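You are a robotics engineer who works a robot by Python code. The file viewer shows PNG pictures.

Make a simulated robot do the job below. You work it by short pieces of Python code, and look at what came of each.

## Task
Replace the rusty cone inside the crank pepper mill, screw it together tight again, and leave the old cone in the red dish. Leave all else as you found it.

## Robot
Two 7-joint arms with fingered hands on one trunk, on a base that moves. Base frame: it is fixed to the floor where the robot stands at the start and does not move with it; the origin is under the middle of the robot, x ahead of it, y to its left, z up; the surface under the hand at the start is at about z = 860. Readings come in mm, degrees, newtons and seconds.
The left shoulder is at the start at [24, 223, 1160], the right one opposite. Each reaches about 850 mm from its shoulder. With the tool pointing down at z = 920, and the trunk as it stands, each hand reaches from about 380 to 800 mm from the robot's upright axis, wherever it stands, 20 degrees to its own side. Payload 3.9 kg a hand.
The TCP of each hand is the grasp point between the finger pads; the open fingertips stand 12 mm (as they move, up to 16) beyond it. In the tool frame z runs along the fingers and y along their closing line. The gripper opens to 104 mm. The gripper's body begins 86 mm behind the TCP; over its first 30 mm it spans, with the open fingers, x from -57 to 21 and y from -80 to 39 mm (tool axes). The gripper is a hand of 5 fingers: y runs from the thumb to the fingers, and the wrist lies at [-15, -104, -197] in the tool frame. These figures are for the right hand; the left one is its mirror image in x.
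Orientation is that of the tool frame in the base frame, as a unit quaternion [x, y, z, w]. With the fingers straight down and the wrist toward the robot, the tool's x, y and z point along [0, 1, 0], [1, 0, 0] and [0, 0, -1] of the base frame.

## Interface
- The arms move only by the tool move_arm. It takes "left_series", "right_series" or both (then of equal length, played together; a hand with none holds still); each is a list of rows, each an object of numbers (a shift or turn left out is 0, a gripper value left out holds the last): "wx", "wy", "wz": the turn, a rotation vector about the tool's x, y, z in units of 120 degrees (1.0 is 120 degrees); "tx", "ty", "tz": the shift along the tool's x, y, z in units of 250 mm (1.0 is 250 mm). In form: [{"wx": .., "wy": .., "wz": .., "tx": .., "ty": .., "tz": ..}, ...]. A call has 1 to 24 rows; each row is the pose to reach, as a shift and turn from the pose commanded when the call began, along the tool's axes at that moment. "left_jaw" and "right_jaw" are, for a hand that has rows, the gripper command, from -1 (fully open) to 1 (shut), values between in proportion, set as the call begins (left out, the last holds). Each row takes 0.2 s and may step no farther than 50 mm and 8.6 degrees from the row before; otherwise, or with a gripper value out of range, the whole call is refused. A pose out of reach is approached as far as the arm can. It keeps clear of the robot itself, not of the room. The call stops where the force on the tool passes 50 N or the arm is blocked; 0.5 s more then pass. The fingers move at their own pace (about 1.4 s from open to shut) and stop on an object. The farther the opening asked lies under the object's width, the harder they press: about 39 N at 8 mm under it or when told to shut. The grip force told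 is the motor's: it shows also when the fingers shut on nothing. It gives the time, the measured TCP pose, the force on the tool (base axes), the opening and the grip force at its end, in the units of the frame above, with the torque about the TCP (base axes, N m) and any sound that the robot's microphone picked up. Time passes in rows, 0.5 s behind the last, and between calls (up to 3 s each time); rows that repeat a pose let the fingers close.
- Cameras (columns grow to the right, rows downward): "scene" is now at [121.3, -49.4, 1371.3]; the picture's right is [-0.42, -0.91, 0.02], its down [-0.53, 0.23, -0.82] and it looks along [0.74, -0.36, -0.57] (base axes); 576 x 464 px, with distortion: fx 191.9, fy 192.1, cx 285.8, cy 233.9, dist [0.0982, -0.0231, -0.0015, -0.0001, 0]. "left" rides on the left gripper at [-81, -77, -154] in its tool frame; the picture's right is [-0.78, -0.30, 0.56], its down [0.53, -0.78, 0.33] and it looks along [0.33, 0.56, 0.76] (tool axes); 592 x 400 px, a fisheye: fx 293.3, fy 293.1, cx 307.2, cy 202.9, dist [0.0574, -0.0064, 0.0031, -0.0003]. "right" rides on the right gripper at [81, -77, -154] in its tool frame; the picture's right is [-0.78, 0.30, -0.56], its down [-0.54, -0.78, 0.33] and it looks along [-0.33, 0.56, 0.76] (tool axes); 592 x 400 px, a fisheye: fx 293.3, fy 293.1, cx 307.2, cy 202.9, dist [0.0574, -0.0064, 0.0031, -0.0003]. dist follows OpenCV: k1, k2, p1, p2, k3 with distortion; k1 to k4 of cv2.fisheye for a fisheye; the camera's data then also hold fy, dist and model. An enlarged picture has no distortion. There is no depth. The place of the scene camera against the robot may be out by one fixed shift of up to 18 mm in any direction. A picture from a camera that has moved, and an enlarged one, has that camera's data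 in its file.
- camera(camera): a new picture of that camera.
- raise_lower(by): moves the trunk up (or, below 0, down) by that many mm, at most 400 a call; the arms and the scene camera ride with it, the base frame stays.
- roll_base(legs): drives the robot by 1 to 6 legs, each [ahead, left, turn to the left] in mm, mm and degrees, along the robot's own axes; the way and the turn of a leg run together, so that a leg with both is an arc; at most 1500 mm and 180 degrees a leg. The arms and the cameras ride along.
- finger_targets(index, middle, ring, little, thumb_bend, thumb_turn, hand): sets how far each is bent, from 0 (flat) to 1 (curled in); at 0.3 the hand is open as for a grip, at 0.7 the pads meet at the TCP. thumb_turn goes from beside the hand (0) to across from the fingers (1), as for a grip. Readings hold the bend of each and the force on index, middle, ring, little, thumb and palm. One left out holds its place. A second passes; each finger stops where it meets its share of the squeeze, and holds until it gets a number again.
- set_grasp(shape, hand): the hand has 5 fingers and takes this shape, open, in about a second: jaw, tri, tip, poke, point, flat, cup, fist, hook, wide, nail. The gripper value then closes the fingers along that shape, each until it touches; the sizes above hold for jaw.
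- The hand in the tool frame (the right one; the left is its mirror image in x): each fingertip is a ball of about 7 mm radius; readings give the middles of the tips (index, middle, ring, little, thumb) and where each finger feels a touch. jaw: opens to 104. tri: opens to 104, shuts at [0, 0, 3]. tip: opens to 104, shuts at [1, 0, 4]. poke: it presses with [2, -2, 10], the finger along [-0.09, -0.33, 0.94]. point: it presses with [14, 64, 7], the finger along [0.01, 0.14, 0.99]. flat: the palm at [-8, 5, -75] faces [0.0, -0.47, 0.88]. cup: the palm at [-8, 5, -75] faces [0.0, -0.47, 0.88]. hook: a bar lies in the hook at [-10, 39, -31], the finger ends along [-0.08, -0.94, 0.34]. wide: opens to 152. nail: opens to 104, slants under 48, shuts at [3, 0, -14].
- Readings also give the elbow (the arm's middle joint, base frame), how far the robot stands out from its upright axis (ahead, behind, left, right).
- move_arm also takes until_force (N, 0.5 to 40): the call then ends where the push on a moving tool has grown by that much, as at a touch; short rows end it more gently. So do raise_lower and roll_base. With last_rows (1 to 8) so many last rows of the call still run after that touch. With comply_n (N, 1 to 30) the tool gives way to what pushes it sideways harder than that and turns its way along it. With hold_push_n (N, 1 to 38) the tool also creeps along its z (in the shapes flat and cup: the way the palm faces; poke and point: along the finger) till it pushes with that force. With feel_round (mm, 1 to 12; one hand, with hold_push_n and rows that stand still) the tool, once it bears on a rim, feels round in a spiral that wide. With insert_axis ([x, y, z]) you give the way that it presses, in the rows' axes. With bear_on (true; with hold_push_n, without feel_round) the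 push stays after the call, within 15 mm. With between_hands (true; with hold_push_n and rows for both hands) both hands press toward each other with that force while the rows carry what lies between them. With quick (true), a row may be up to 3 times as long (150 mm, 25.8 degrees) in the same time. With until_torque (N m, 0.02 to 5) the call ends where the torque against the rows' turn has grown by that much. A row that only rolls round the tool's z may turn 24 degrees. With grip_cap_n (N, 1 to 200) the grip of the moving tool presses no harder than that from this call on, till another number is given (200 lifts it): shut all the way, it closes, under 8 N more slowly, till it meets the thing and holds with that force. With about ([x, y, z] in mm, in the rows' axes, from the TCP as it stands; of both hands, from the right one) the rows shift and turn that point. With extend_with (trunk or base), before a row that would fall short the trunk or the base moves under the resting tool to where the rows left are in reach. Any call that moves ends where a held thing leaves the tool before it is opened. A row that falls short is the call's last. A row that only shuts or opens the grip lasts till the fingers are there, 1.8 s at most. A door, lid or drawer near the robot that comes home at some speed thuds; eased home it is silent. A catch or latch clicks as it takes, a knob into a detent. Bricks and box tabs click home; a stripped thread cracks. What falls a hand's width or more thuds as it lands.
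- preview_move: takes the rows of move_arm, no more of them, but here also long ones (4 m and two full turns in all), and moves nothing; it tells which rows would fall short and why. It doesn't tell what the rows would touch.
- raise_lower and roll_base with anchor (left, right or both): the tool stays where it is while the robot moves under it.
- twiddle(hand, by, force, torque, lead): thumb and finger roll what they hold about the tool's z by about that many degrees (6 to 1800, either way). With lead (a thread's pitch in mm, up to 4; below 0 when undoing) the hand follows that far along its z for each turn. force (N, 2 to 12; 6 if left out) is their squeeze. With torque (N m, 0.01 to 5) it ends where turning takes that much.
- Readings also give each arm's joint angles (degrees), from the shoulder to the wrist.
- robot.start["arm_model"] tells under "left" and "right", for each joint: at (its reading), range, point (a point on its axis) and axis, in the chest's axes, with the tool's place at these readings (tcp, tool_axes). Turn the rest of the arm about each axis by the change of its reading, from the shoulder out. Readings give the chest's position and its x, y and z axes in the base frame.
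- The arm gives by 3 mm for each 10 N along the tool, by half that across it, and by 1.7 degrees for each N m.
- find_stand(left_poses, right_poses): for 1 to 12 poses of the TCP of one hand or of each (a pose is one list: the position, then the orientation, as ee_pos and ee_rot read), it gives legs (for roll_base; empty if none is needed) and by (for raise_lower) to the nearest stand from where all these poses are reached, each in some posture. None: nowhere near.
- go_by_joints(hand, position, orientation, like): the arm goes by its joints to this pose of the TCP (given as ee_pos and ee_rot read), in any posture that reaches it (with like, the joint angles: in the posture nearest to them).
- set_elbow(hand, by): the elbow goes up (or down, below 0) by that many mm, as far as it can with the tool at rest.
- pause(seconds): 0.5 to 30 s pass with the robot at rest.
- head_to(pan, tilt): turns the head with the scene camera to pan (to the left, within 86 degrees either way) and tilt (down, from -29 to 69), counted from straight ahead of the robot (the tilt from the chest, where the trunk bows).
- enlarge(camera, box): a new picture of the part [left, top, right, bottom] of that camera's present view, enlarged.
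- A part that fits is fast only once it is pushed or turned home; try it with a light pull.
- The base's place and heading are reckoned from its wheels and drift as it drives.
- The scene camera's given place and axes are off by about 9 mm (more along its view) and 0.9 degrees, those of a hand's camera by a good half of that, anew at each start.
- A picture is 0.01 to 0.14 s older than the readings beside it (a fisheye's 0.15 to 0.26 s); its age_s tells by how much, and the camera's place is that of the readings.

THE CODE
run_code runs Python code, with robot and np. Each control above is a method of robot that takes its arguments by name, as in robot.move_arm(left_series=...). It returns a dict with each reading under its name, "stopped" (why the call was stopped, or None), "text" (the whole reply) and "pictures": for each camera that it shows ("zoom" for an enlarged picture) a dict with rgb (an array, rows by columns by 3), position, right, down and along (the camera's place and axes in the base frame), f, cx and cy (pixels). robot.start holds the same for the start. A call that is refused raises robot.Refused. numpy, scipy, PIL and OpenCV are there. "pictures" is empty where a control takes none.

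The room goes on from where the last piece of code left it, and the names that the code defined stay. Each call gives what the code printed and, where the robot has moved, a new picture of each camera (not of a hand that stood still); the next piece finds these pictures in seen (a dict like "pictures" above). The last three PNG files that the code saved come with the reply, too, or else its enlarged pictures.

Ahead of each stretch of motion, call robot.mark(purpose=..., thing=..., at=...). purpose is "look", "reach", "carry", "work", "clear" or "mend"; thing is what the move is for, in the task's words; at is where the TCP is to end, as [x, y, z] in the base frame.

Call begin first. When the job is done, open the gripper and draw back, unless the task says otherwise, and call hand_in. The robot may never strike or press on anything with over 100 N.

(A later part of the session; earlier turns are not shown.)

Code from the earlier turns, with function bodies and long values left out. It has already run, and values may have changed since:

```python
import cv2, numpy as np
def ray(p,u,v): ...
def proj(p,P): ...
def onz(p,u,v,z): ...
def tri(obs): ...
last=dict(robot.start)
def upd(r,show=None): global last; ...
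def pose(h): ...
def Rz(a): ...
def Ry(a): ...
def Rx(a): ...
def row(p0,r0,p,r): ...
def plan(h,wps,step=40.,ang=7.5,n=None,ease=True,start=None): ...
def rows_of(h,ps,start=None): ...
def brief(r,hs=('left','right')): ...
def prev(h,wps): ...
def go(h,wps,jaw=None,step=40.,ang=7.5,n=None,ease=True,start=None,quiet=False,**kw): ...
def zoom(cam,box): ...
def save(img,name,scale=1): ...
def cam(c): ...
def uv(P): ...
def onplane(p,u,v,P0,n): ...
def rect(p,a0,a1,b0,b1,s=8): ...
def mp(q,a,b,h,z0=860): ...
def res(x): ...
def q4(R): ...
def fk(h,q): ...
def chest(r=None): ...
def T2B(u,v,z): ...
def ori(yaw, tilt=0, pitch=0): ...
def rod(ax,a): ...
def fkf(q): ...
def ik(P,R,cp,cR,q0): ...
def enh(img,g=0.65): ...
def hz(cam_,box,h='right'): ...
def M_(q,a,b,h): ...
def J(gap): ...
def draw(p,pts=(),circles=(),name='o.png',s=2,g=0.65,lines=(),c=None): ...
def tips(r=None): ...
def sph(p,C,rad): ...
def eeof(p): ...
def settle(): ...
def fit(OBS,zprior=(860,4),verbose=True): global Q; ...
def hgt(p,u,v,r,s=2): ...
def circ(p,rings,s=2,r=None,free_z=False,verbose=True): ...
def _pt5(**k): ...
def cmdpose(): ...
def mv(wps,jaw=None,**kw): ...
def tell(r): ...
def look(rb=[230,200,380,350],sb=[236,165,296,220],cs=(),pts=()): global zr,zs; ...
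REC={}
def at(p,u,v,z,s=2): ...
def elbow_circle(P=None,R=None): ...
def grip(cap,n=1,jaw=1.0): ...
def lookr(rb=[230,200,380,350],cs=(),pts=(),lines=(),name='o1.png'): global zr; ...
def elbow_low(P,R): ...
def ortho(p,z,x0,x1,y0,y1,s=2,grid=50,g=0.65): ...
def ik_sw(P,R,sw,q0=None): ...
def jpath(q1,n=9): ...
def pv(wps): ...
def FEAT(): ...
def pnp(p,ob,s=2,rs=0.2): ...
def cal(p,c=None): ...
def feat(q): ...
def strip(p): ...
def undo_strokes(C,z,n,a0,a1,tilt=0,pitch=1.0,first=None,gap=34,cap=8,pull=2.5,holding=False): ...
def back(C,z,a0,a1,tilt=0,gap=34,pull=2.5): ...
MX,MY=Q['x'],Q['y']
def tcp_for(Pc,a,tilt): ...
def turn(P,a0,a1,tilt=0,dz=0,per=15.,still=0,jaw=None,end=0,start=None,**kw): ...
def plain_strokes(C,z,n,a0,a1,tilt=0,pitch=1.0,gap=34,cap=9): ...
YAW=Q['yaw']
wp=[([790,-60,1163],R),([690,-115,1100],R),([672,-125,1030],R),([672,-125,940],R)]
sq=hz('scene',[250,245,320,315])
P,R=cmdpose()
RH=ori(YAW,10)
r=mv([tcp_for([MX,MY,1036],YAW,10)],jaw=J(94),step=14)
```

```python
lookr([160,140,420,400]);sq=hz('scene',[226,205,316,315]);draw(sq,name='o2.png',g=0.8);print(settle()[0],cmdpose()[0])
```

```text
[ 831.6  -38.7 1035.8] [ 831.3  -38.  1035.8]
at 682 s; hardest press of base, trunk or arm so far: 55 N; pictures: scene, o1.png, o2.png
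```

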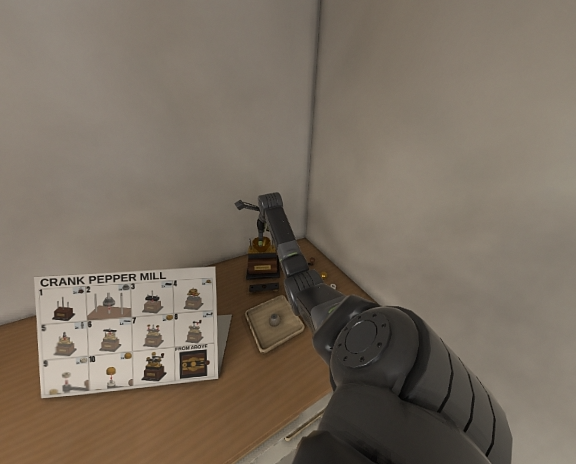

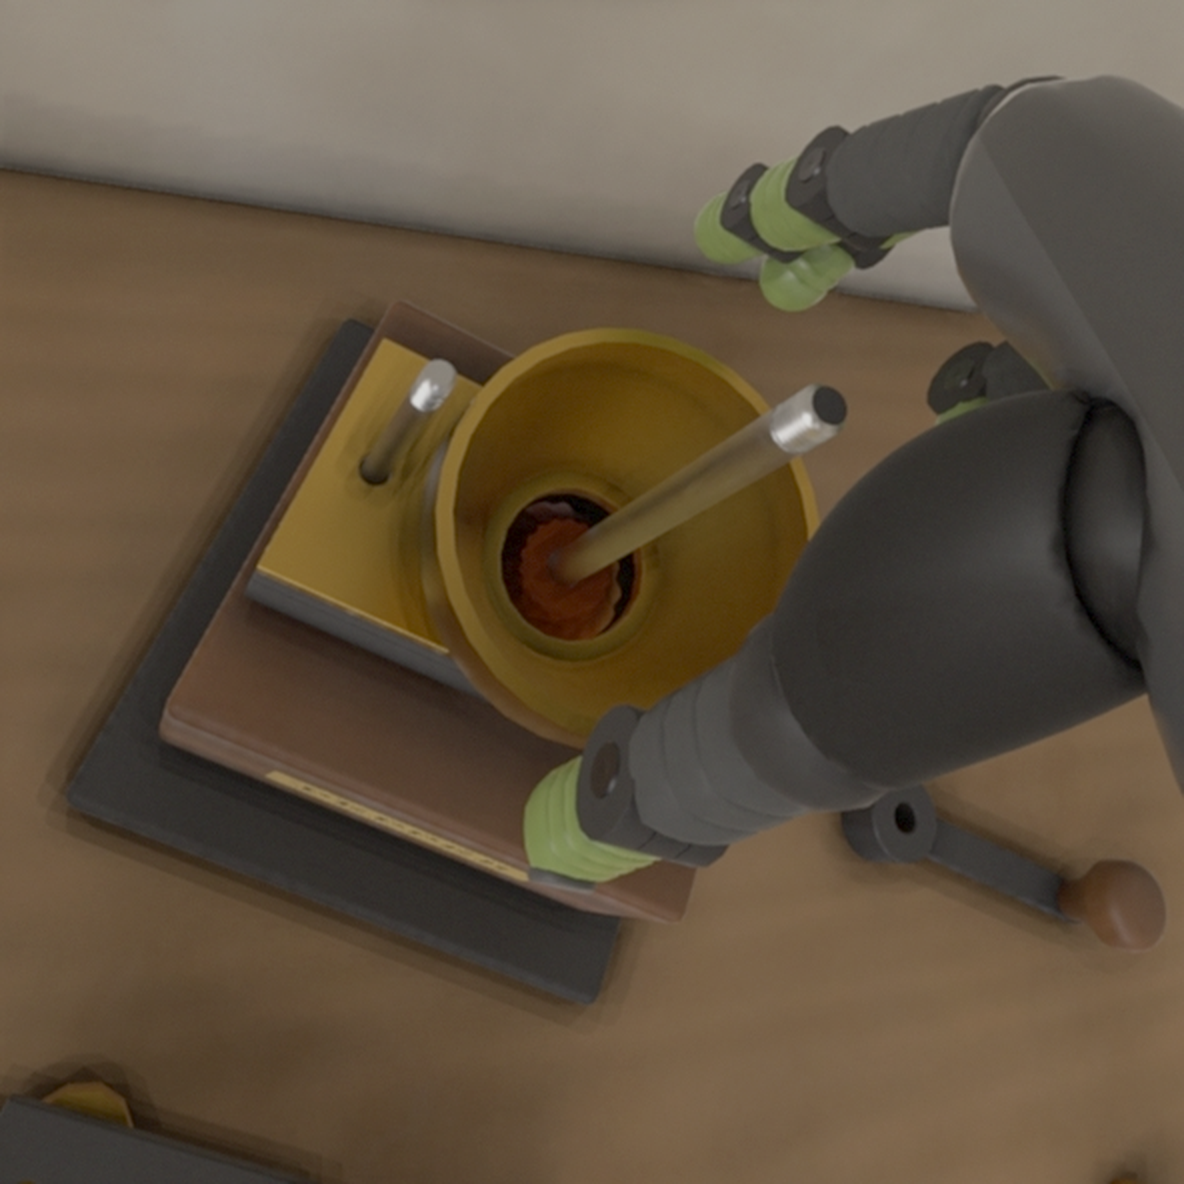

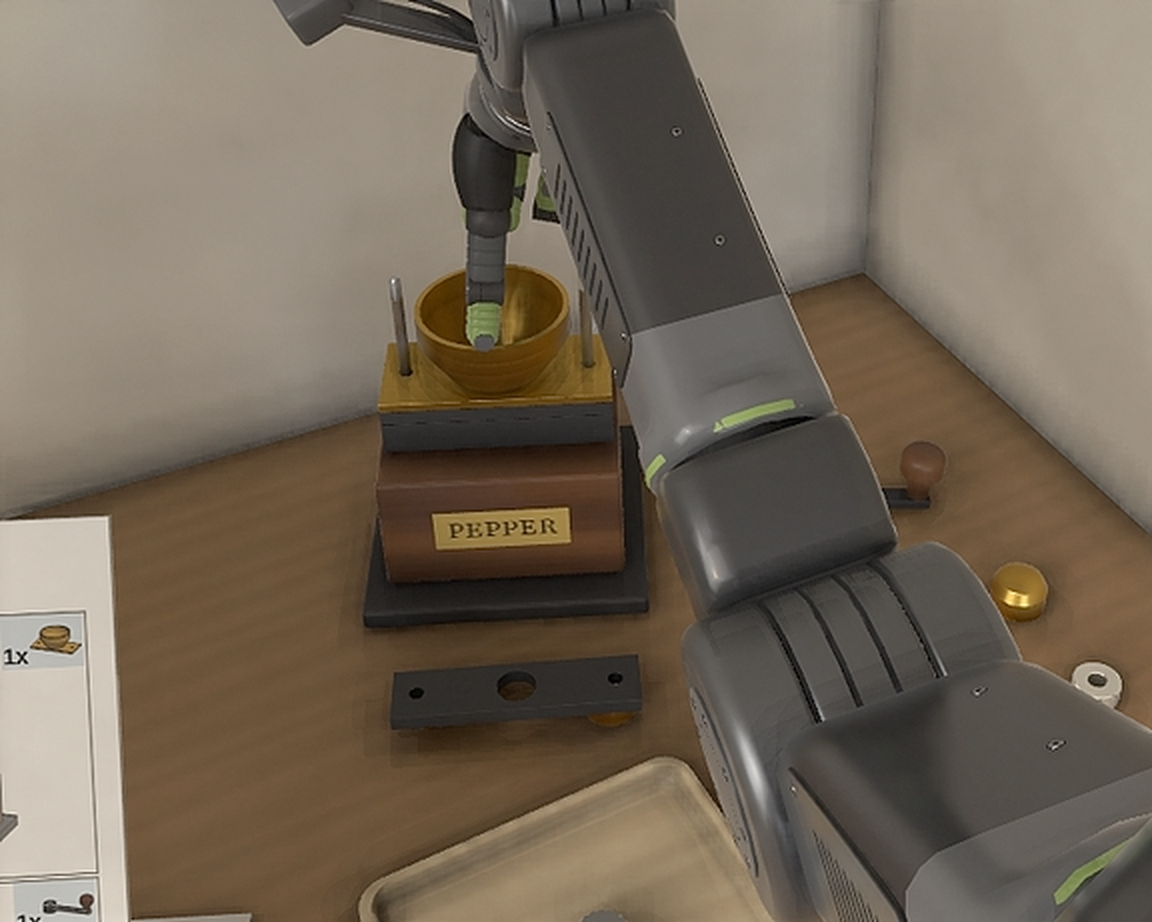

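```python
print(cmdpose()[0])
print(list(REC.keys()))
```

```text
[ 831.3  -38.  1035.8]
['cap_off', 'cap_tab', 'cap_open', 'spacer_on', 'spacer_hover', 'spacer_tab', 'spacer_open', 'crank_on', 'crank_hover', 'crank_tab', 'crank_open', 'nutR_off', 'nutR_hover', 'nutR_tab', 'nutR_open', 'nutL_seated', 'nutL_hover', 'nutL_tab', 'nutL_open', 'bridge_on', 'bridge_hover', 'bridge_tab', 'bridge_open', 'sleeve_on', 'sleeve_hover', 'sleeve_tab', 'sleeve_open']
at 682 s; hardest press of base, trunk or arm so far: 55 N; pictures: scene
```

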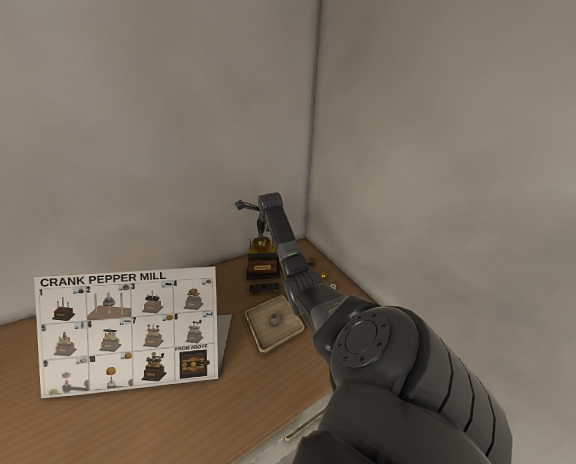

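```python
look(rb=[200,150,420,370])
print(last['right_fingertips'],last['right_finger_gap'])
print(tips())
```

```text
[[8.7, 54.0, 3.8], [-9.2, 54.4, 3.3], [-25.1, -6.8, -54.8], [-37.5, -8.0, -62.2], [-0.4, -54.7, 2.8]] 95.6
[[ 886.3  -35.9 1033.6]
 [ 884.7  -53.5 1031. ]
 [ 820.8  -71.9 1085.4]
 [ 818.   -85.2 1090.5]
 [ 777.3  -32.3 1032.9]]
at 682 s; hardest press of base, trunk or arm so far: 55 N; pictures: o1.png, o2.png
```

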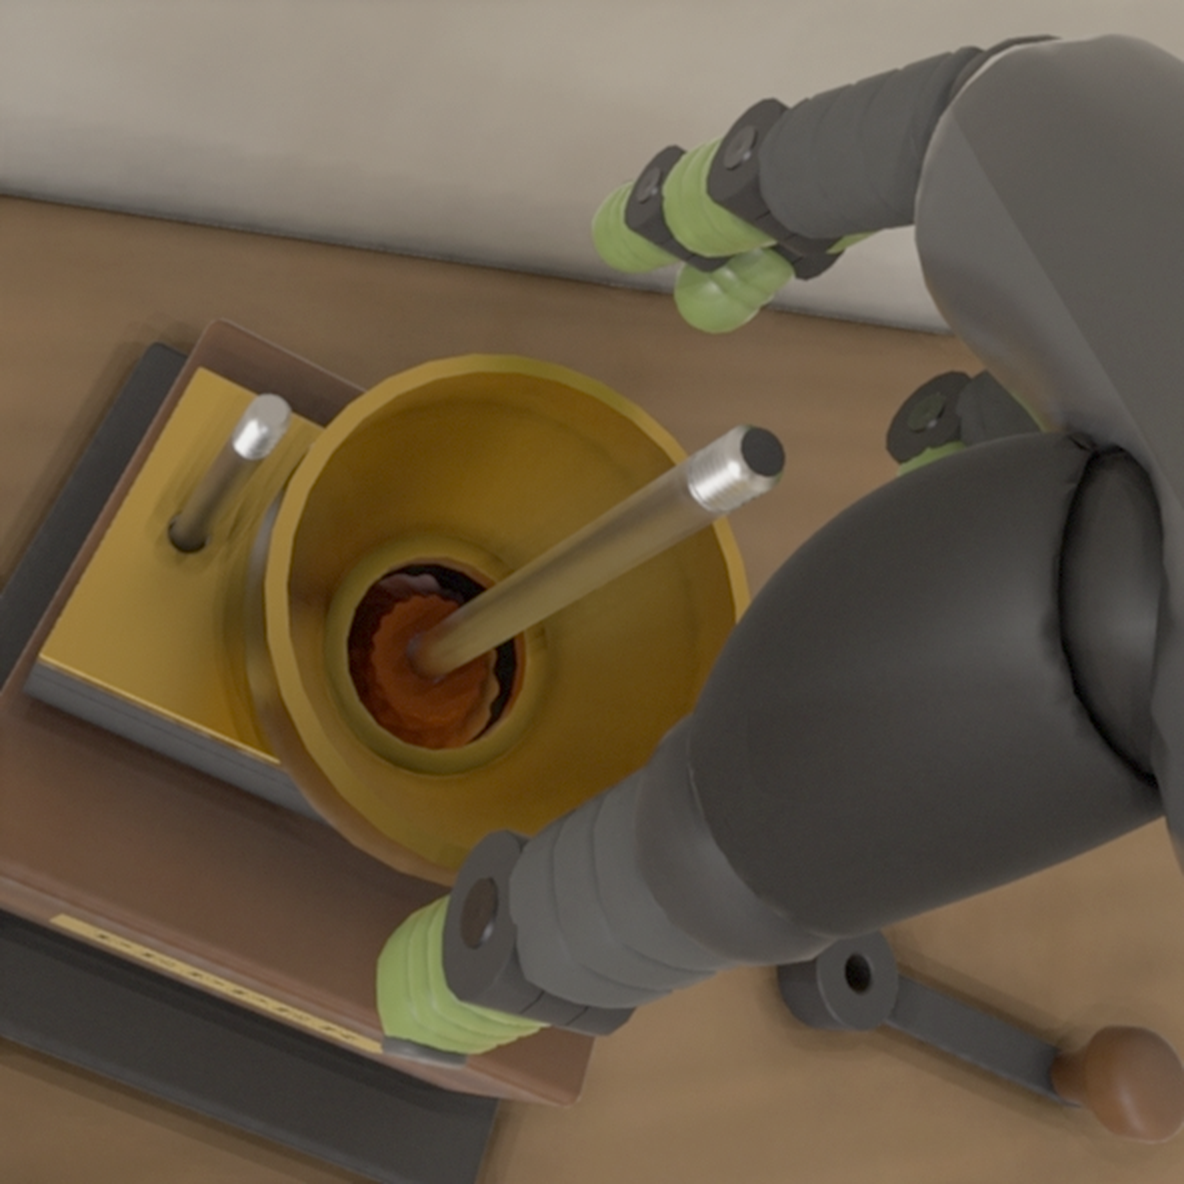

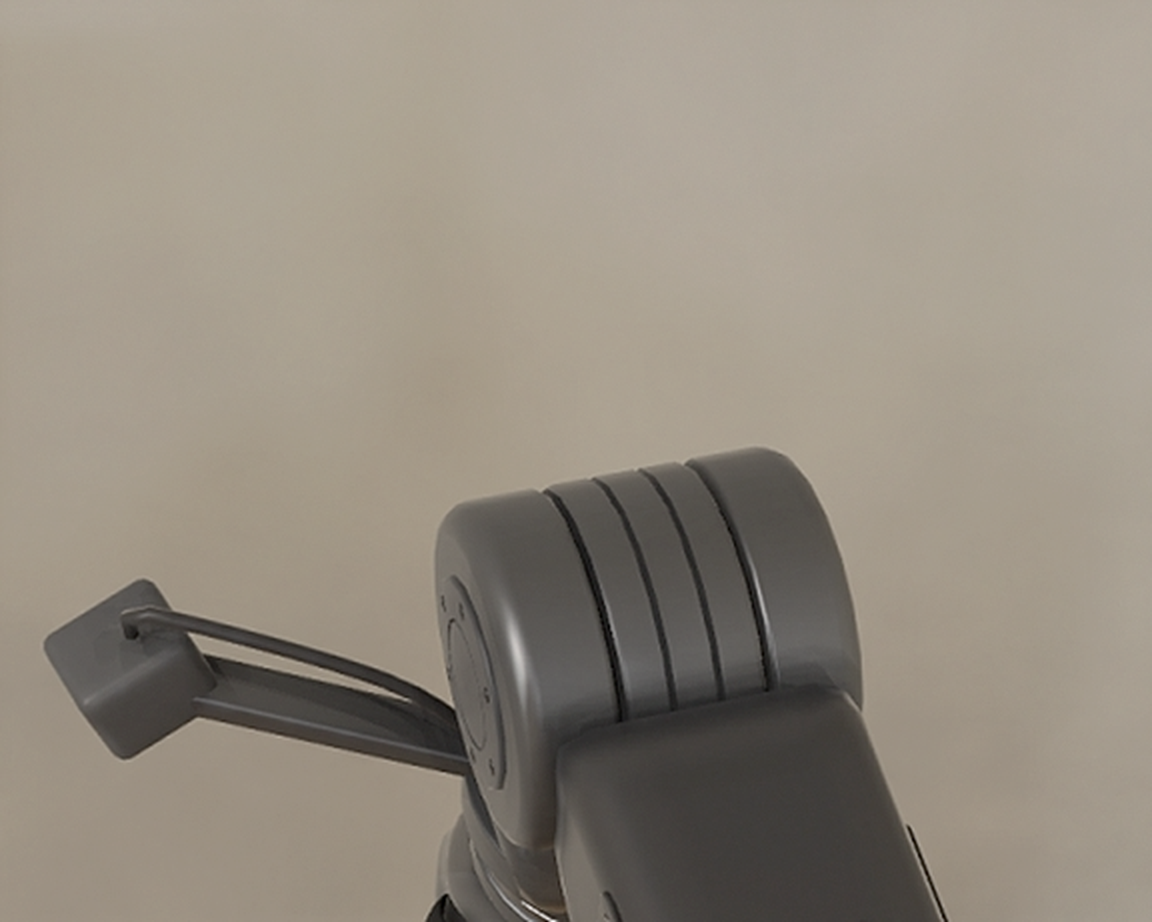

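```python
SB=[230,205,300,290]
P,R=tcp_for([MX,MY,1011],YAW,10)
robot.mark(purpose='reach',thing='hopper of the pepper mill',at=list(map(float,P)))
r=mv([(P,R)],step=6,ease=False,until_force=3)
print(r['right_finger forces'],r.get('right_touch'))
look(rb=[200,150,420,370],sb=SB)
print(tips())
```

```text
t 683.8 stopped: None
right pos [831.1, -38.5, 1011.4] y [0.993, -0.118, -0.0] z [0.02, 0.172, -0.985] F [-1.1, 0.5, 0.2] T [0.01, 0.0, 0.01] gap 95.6 grip 0.1 ff [0.1, 0.1, 0.1, 0.0, 0.1, 0.0]
   joints [37.5, 36.1, 25.7, 69.2, 6.7, -80.2, 21.3] elbow [449.2, -129.6, 1078.3]
   settled [ 831.   -39.2 1011.3] elbow uv [ 392. -255. 1078.] tips [8.7, 54.0, 3.8] [-0.4, -54.7, 2.8]
    ["right joints allow a turn about the tool's z of: [70.0, -70.0]", 'hardest press of base, trunk or arm so far: 55 N', 'stops so far: 1']
[0.1, 0.1, 0.1, 0.0, 0.1, 0.0] None
[[ 885.7  -36.4 1009.2]
 [ 884.   -54.1 1006.6]
 [ 820.1  -72.3 1060.9]
 [ 817.3  -85.6 1066.1]
 [ 776.7  -32.7 1008.3]]
at 684 s; hardest press of base, trunk or arm so far: 55 N; pictures: scene, right, o1.png, o2.png
```

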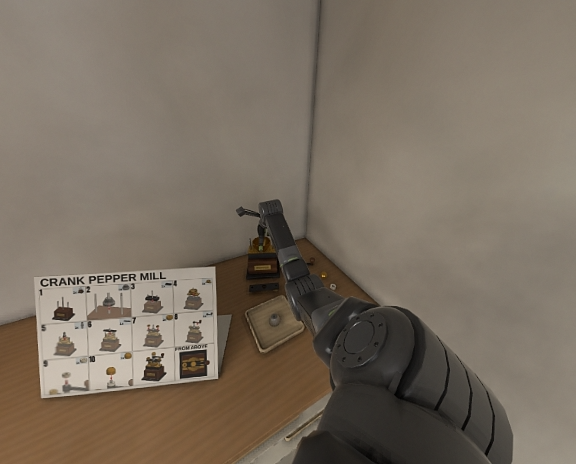

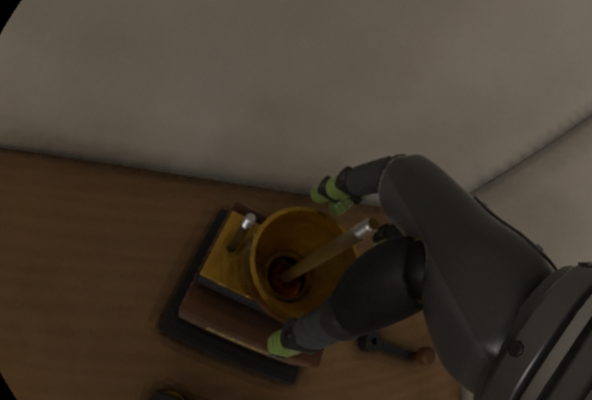

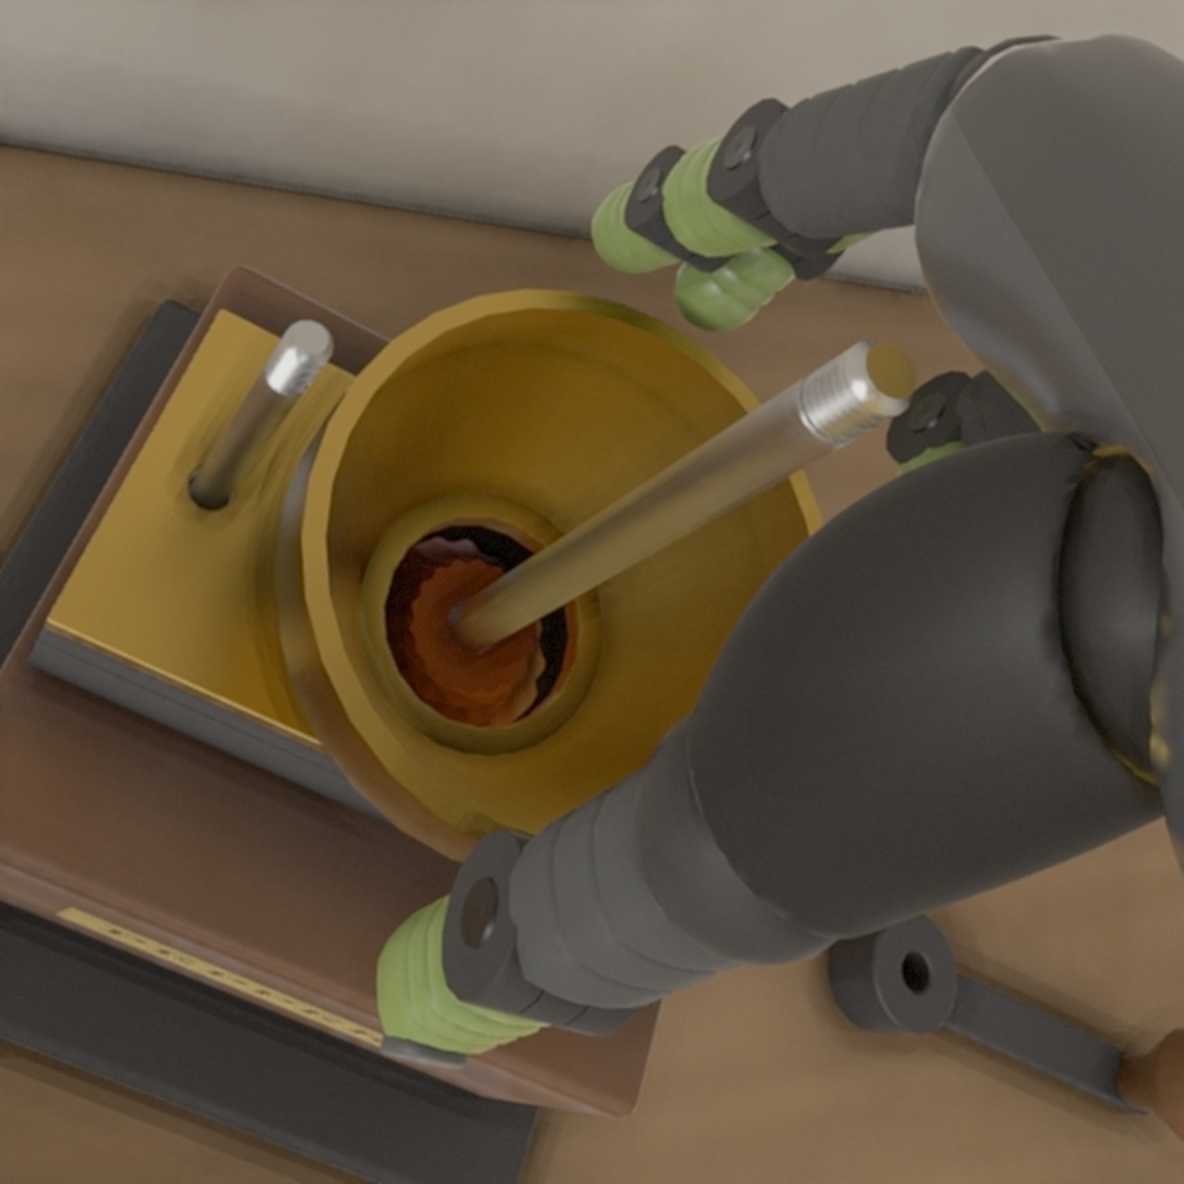

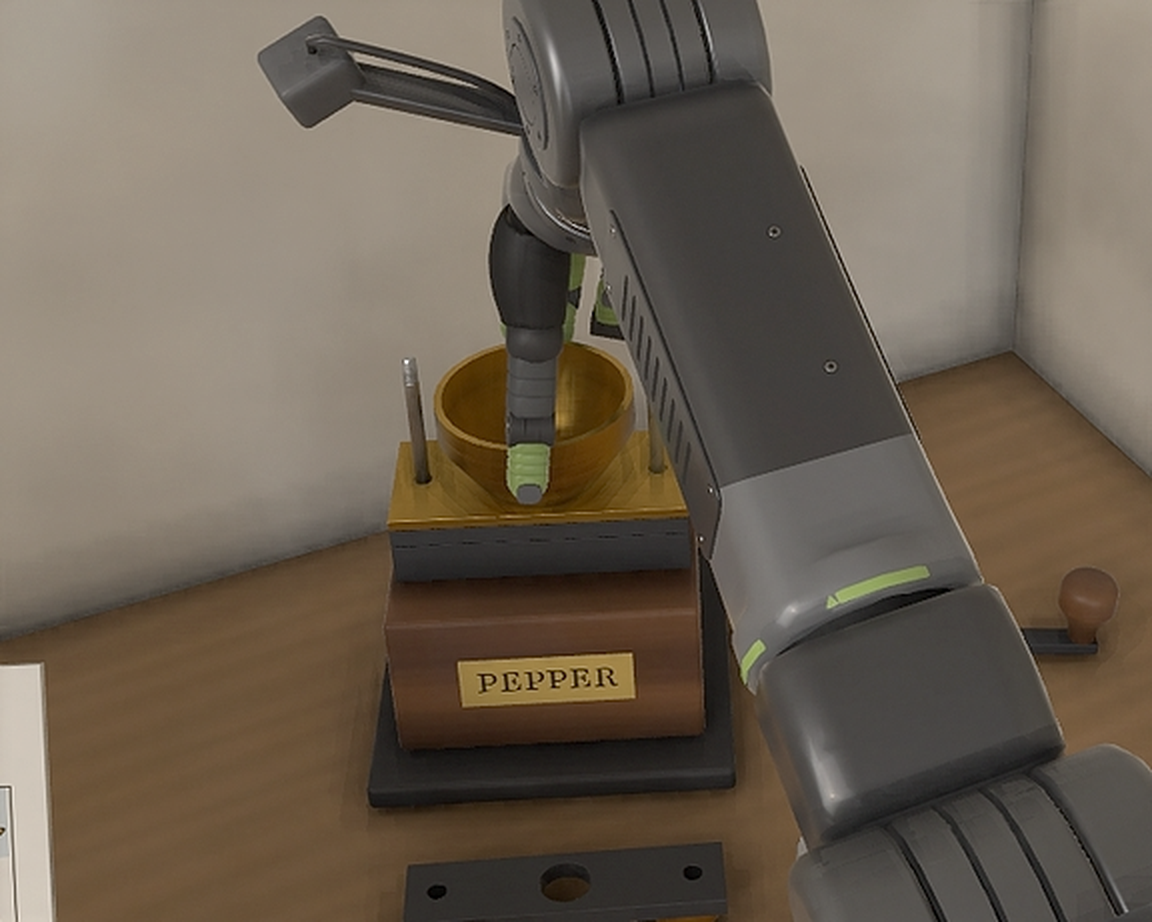

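```python
r=grip(15)
look(rb=[200,150,420,370],sb=SB)
REC['hopper_on']=dict(cmd=cmdpose(),z=zr,zs=zs,tips=r['right_fingertips'])
print(cmdpose()[0]);print(tips())
```

```text
t 685.1 stopped: None
right pos [831.1, -38.3, 1011.4] y [0.993, -0.118, 0.001] z [0.021, 0.171, -0.985] F [-1.0, -0.4, 0.7] T [0.02, -0.01, 0.02] gap 76.2 grip 14.9 ff [0.8, 1.9, 0.0, 0.1, 3.1, 0.0]
   joints [37.5, 36.1, 25.7, 69.2, 6.7, -80.3, 21.4] elbow [449.2, -129.6, 1078.3]
   settled [ 830.9  -39.  1011.3] tips [9.5, 44.3, 4.2] [0.2, -45.5, 3.0]
    ["right joints allow a turn about the tool's z of: [70.0, -70.0]", 'hardest press of base, trunk or arm so far: 55 N', 'stops so far: 1']
    touch [[6.7, 38.3, 4.4], [-7.3, 38.6, 3.9], None, None, [-0.1, -40.0, 3.4]] tips [[9.5, 44.3, 4.2], [-8.8, 44.2, 4.1], [-25.2, -7.0, -55.9], [-36.5, -7.2, -62.1], [0.2, -45.5, 3.0]]
[ 831.   -38.8 1011.1]
[[ 876.1  -34.2 1008.9]
 [ 873.9  -52.1 1005.8]
 [ 819.8  -72.3 1062. ]
 [ 818.1  -84.4 1066.2]
 [ 785.8  -32.9 1008.3]]
at 685 s; hardest press of base, trunk or arm so far: 55 N; pictures: scene, right, o1.png, o2.png
```

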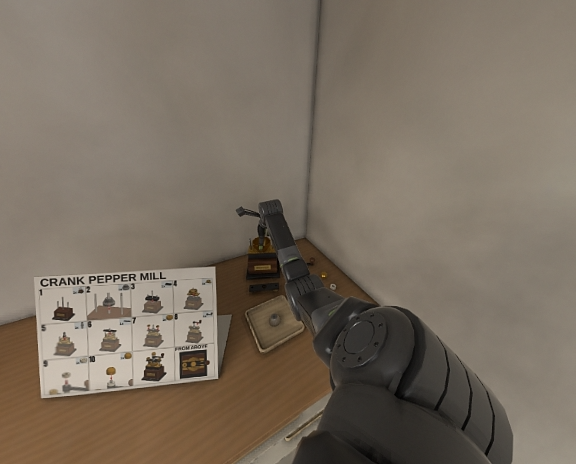

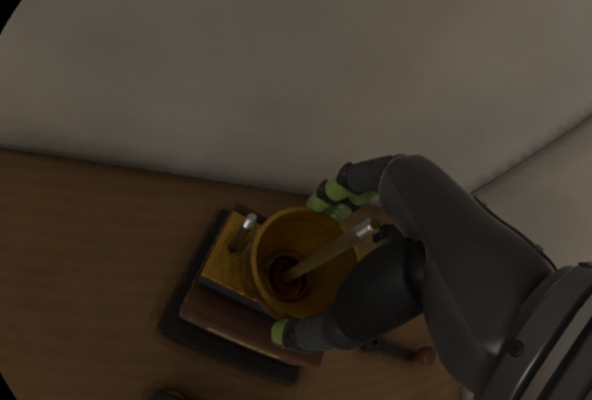

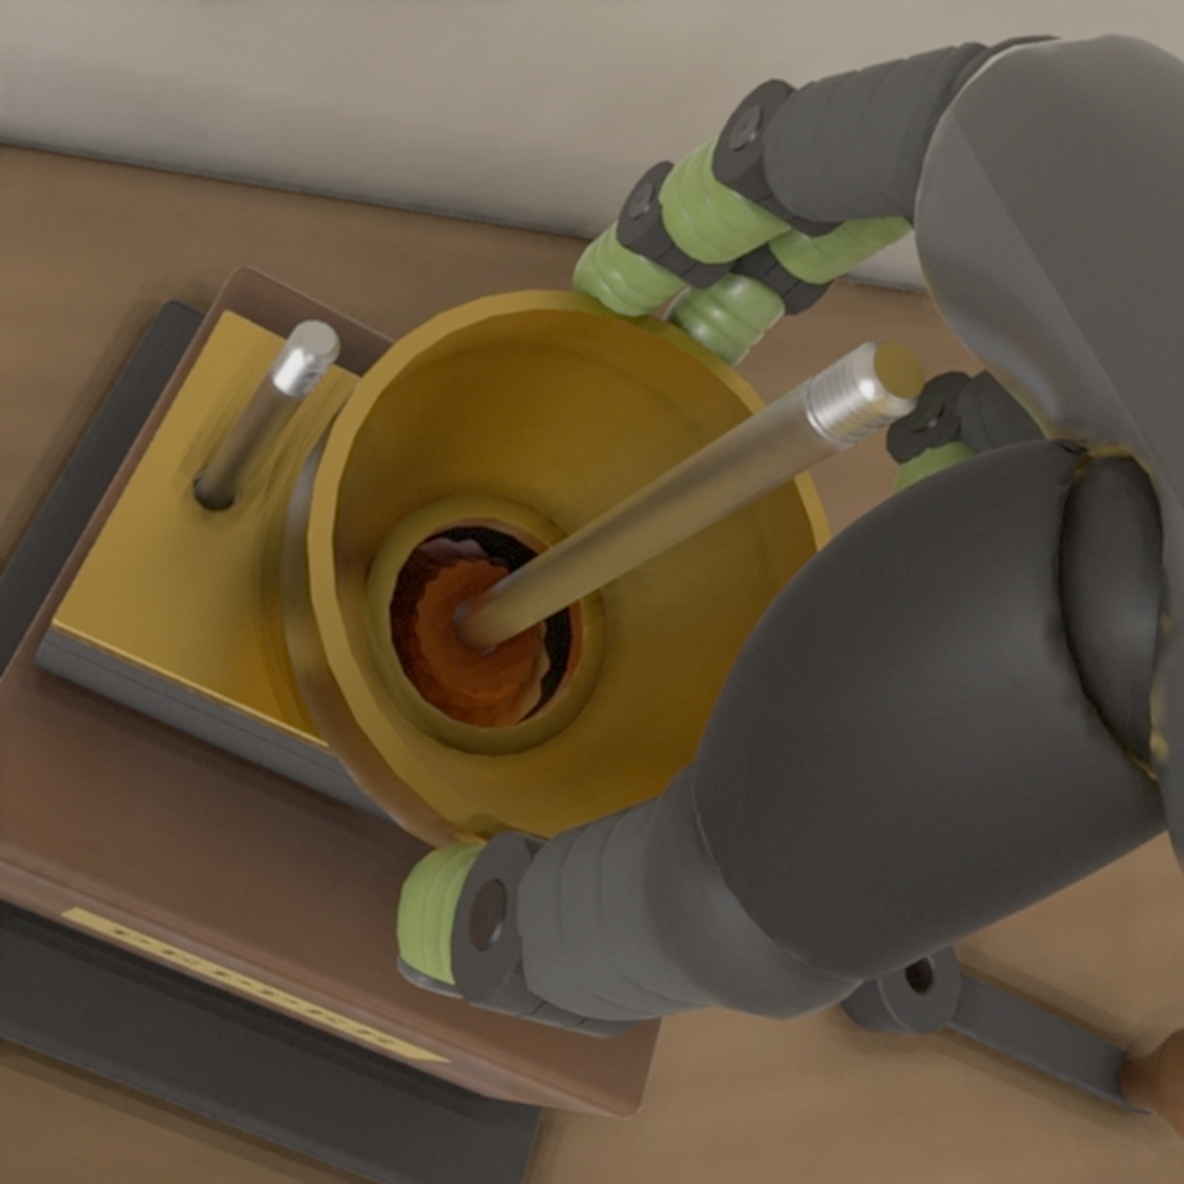

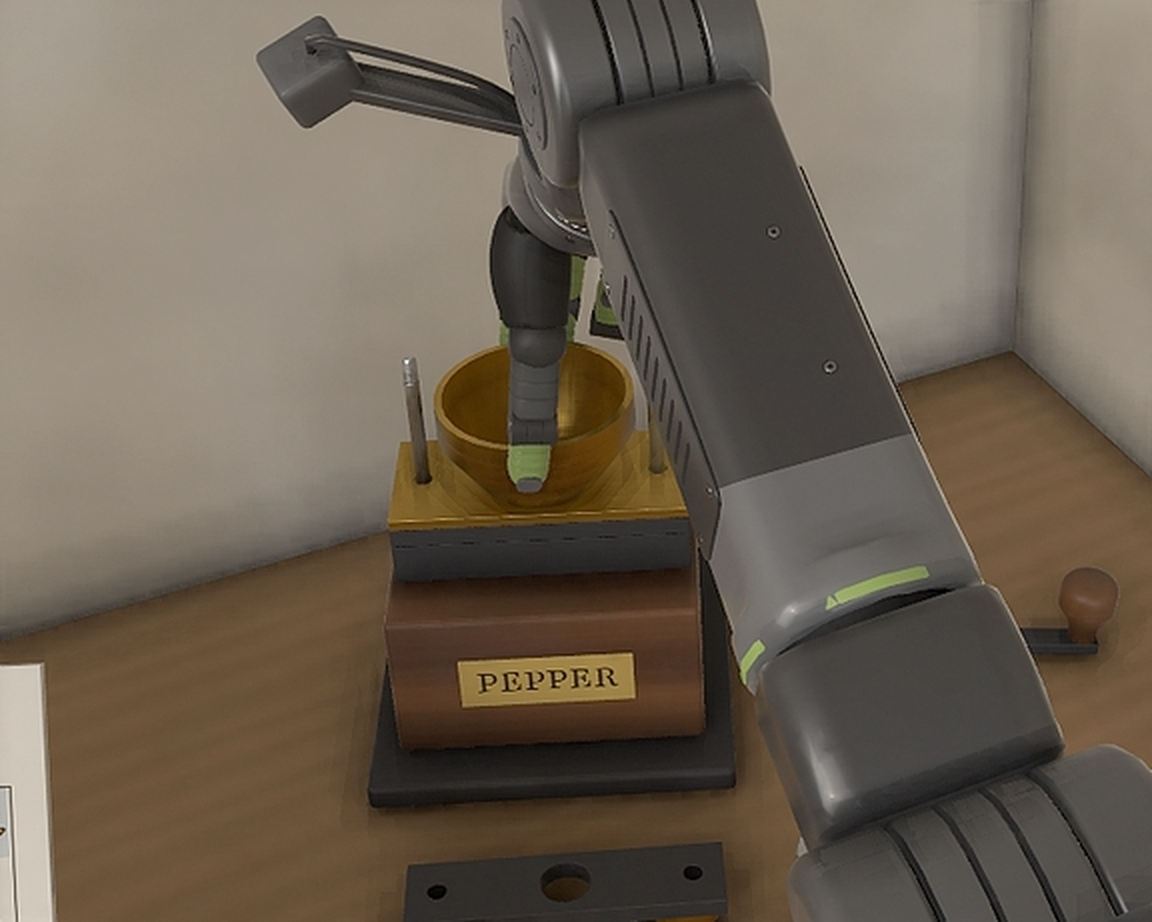

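```python
P0,R=cmdpose()
P=P0+[0,0,40]
robot.mark(purpose='carry',thing='hopper of the pepper mill',at=[float(P0[0]),float(P0[1]),1135.])
r=mv([(P,R)],step=5,ease=False,until_force=7,grip_cap_n=15)
look(rb=[200,150,420,370],sb=SB)
print(r['right_finger forces'],r.get('right_touch'))
```

```text
t 687.1 stopped: None
right pos [830.8, -39.4, 1051.4] y [0.993, -0.118, 0.001] z [0.021, 0.171, -0.985] F [0.2, 0.5, -3.5] T [0.03, -0.01, 0.0] gap 72.8 grip 14.8 ff [6.5, 8.0, 0.0, 0.1, 13.8, 0.0]
   joints [41.3, 37.8, 24.3, 70.7, 6.6, -85.2, 21.0] elbow [461.3, -125.4, 1097.2]
   settled [ 831.6  -38.8 1051.6] elbow uv [ 404. -255. 1097.] tips [9.4, 43.3, 4.9] [-0.3, -44.2, 2.3]
    ["right joints allow a turn about the tool's z of: [70.0, -80.0]", 'hardest press of base, trunk or arm so far: 55 N', 'stops so far: 1']
[6.5, 8.0, 0.0, 0.1, 13.8, 0.0] [[7.0, 38.3, 4.3], [-8.5, 39.3, 4.2], None, None, [-1.4, -38.2, 3.7]]
at 687 s; hardest press of base, trunk or arm so far: 55 N; pictures: scene, right, o1.png, o2.png
```

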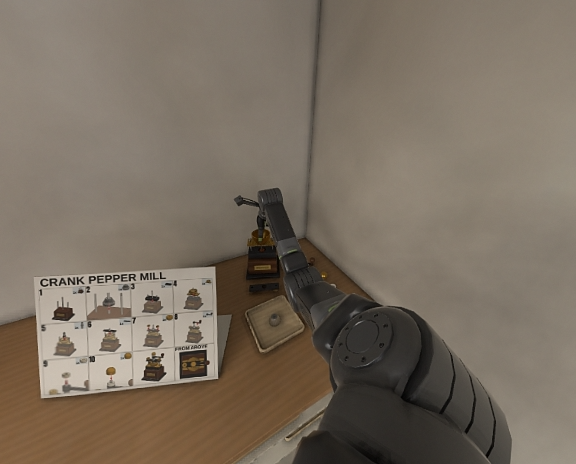

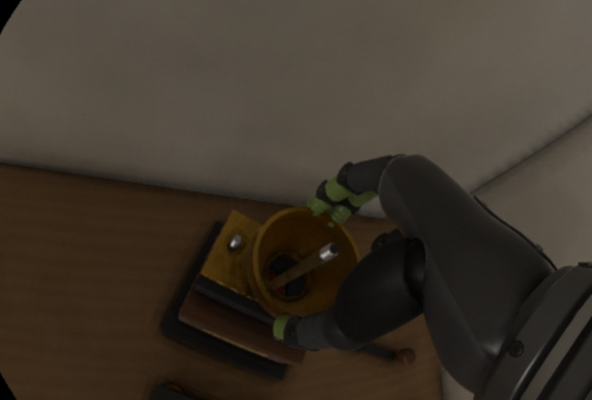

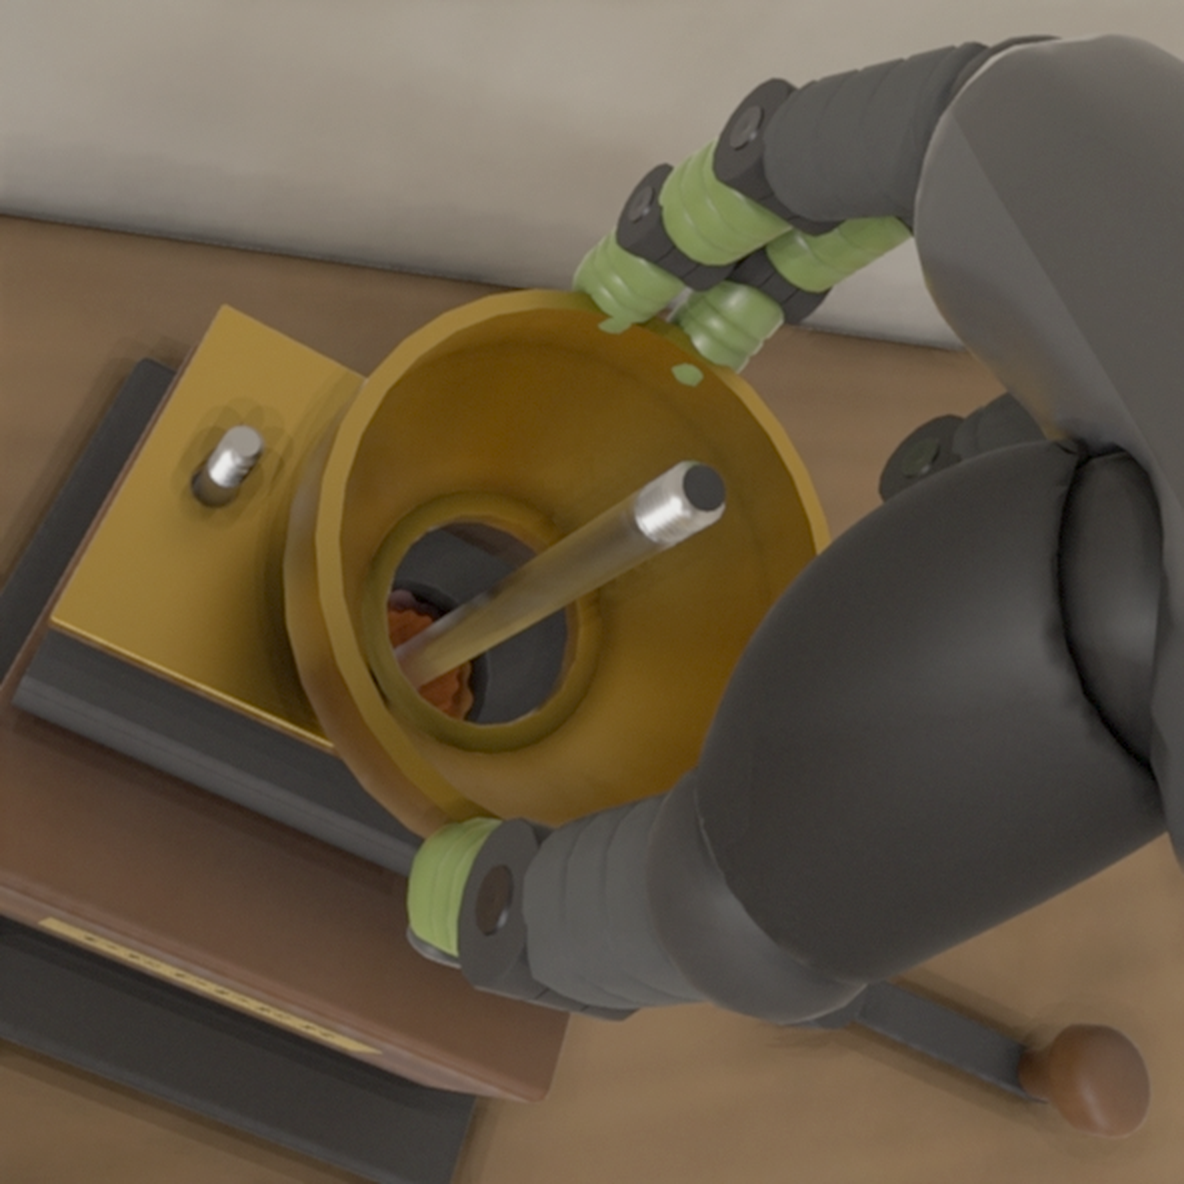

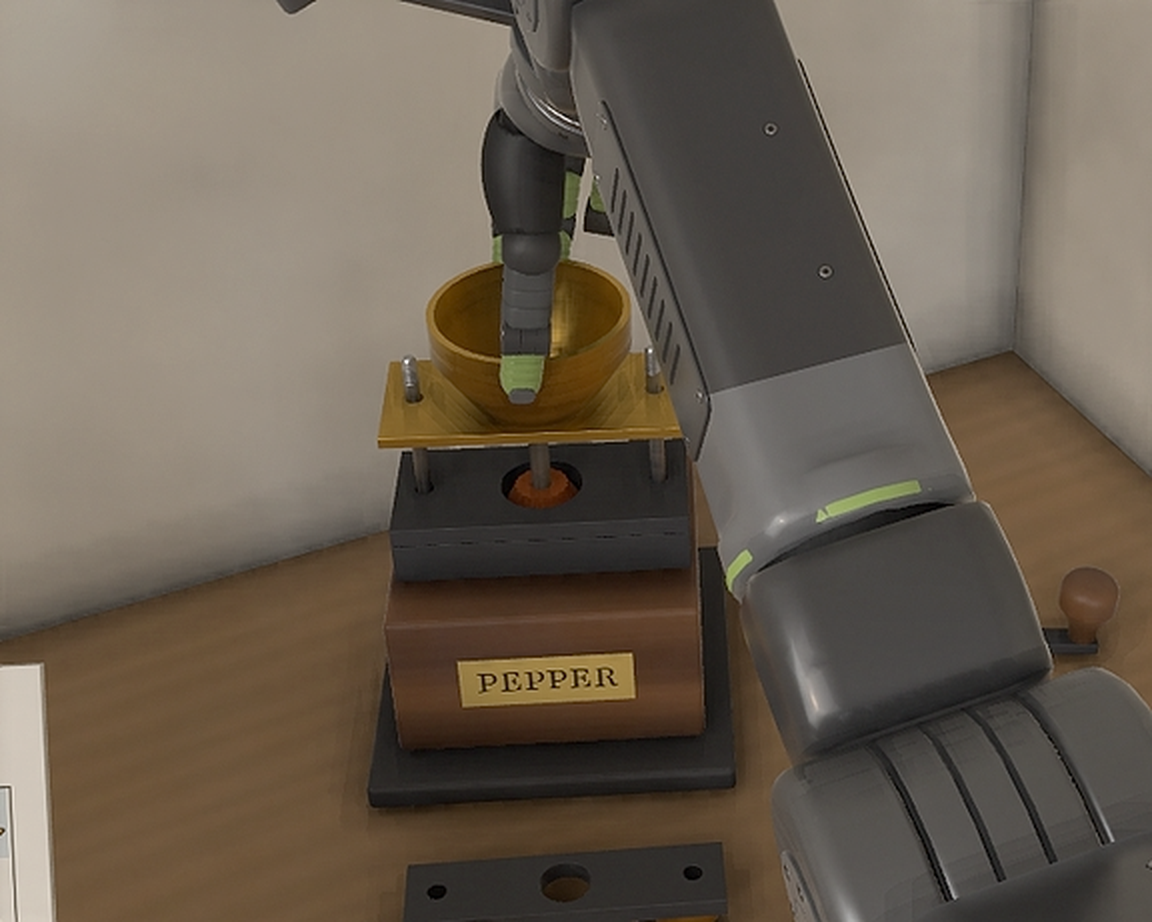

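```python
P0,R=cmdpose()
P=np.array([P0[0],P0[1],1136.])
HT=np.array([722,-205,904.])
pv([(P,R),(np.array([790,-110,1136.]),R),(np.array([735,-190,1040.]),R),(HT+[0,0,14],R),(HT,R)])
for z in (1136,):print(elbow_low([P0[0],P0[1],z],R))
print(elbow_low(HT,R))
print([ (j['range']) for j in robot.start['arm_model']['right']['joints']] if 'joints' in robot.start['arm_model']['right'] else robot.start['arm_model']['right'].keys())
```

```text
every row is in reach
('L', 541, 'lowest', array([ 485. ,  -99.6, 1140.2]), array([ 435., -237., 1140.]), 'min v', -393)
('L', 475, 'lowest', array([ 339.5, -170.1,  985.6]), array([ 275., -262.,  986.]), 'min v', -484)
dict_keys(['at', 'range', 'point', 'axis', 'slides', 'tcp', 'tool_axes'])
at 687 s; hardest press of base, trunk or arm so far: 55 N; pictures: scene
```

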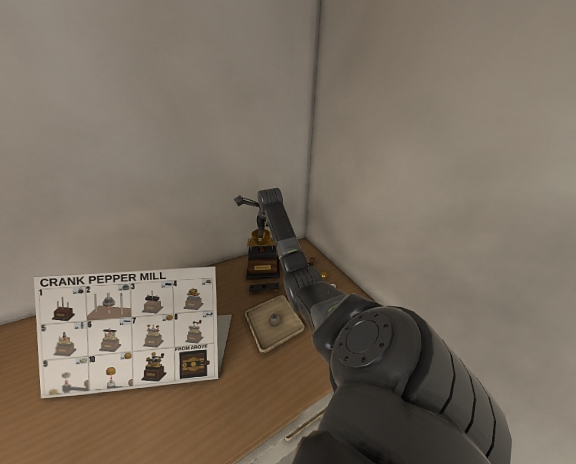

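```python
r=mv([(np.array([P0[0],P0[1],1082.]),R)],step=6,ease=False,until_force=5,grip_cap_n=14)
zz=hz('right',[200,150,420,370]);REC['hopper_above']=dict(cmd=cmdpose(),z=zz,zs=hz('scene',SB))
if not r['stopped']:
    robot.mark(purpose='carry',thing='hopper of the pepper mill',at=list(map(float,HT)))
    r=mv([(P,R)],step=18,grip_cap_n=14)
    REC['hopper_top']=dict(cmd=cmdpose(),z=hz('right',[200,150,420,370]))
    r=mv([(np.array([790,-110,1136.]),R),(np.array([733,-195,1040.]),R),(HT+[0,0,16],R)],step=28,grip_cap_n=14)
look(rb=[170,130,440,400],sb=[270,230,360,320])
draw(REC['hopper_above']['z'],name='o3.png')
```

```text
t 688.7 stopped: None
right pos [831.9, -38.4, 1083.2] y [0.993, -0.118, 0.001] z [0.021, 0.171, -0.985] F [0.0, 0.3, -3.0] T [-0.02, -0.01, 0.04] gap 72.7 grip 14.0 ff [6.0, 7.7, 0.0, 0.0, 13.1, 0.1]
   joints [45.2, 39.0, 22.7, 70.8, 6.4, -88.7, 20.7] elbow [465.3, -121.9, 1110.4]
   settled [ 831.5  -37.8 1082.4] elbow uv [ 409. -253. 1110.] tips [9.4, 43.3, 4.9] [-0.3, -44.2, 2.3]
    ["right joints allow a turn about the tool's z of: [70.0, -80.0]", 'hardest press of base, trunk or arm so far: 55 N', 'stops so far: 1']
t 690.1 stopped: None
right pos [831.4, -38.5, 1137.0] y [0.993, -0.118, 0.001] z [0.021, 0.171, -0.985] F [-0.2, 0.4, -2.8] T [-0.01, 0.0, 0.0] gap 72.6 grip 14.3 ff [6.1, 7.5, 0.0, 0.0, 13.0, 0.0]
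   joints [52.8, 41.2, 19.3, 69.8, 5.7, -94.0, 19.8] elbow [483.8, -116.4, 1143.9]
   settled [ 831.9  -38.4 1137.1] elbow uv [ 429. -253. 1144.] tips [9.4, 43.3, 4.9] [-0.3, -44.2, 2.3]
    ["right joints allow a turn about the tool's z of: [70.0, -80.0]", 'hardest press of base, trunk or arm so far: 55 N', 'stops so far: 1']
t 693.8 stopped: None
right pos [720.7, -204.6, 921.3] y [0.993, -0.118, -0.0] z [0.02, 0.172, -0.985] F [0.9, -0.2, -3.1] T [0.05, -0.01, 0.01] gap 72.2 grip 14.2 ff [6.1, 7.3, 0.0, 0.0, 12.7, 0.1]
   joints [8.6, 25.4, 59.1, 92.1, 15.8, -81.2, 1.8] elbow [338.9, -189.8, 992.0]
   settled [ 720.4 -204.   921.9] elbow uv [ 269. -281.  992.] tips [9.3, 42.3, 3.6] [-0.3, -44.2, 2.3]
    ["right joints allow a turn about the tool's z of: [140.0, -110.0]", 'hardest press of base, trunk or arm so far: 55 N', 'stops so far: 1']
at 694 s; hardest press of base, trunk or arm so far: 55 N; pictures: scene, right, o1.png, o2.png, o3.png
```

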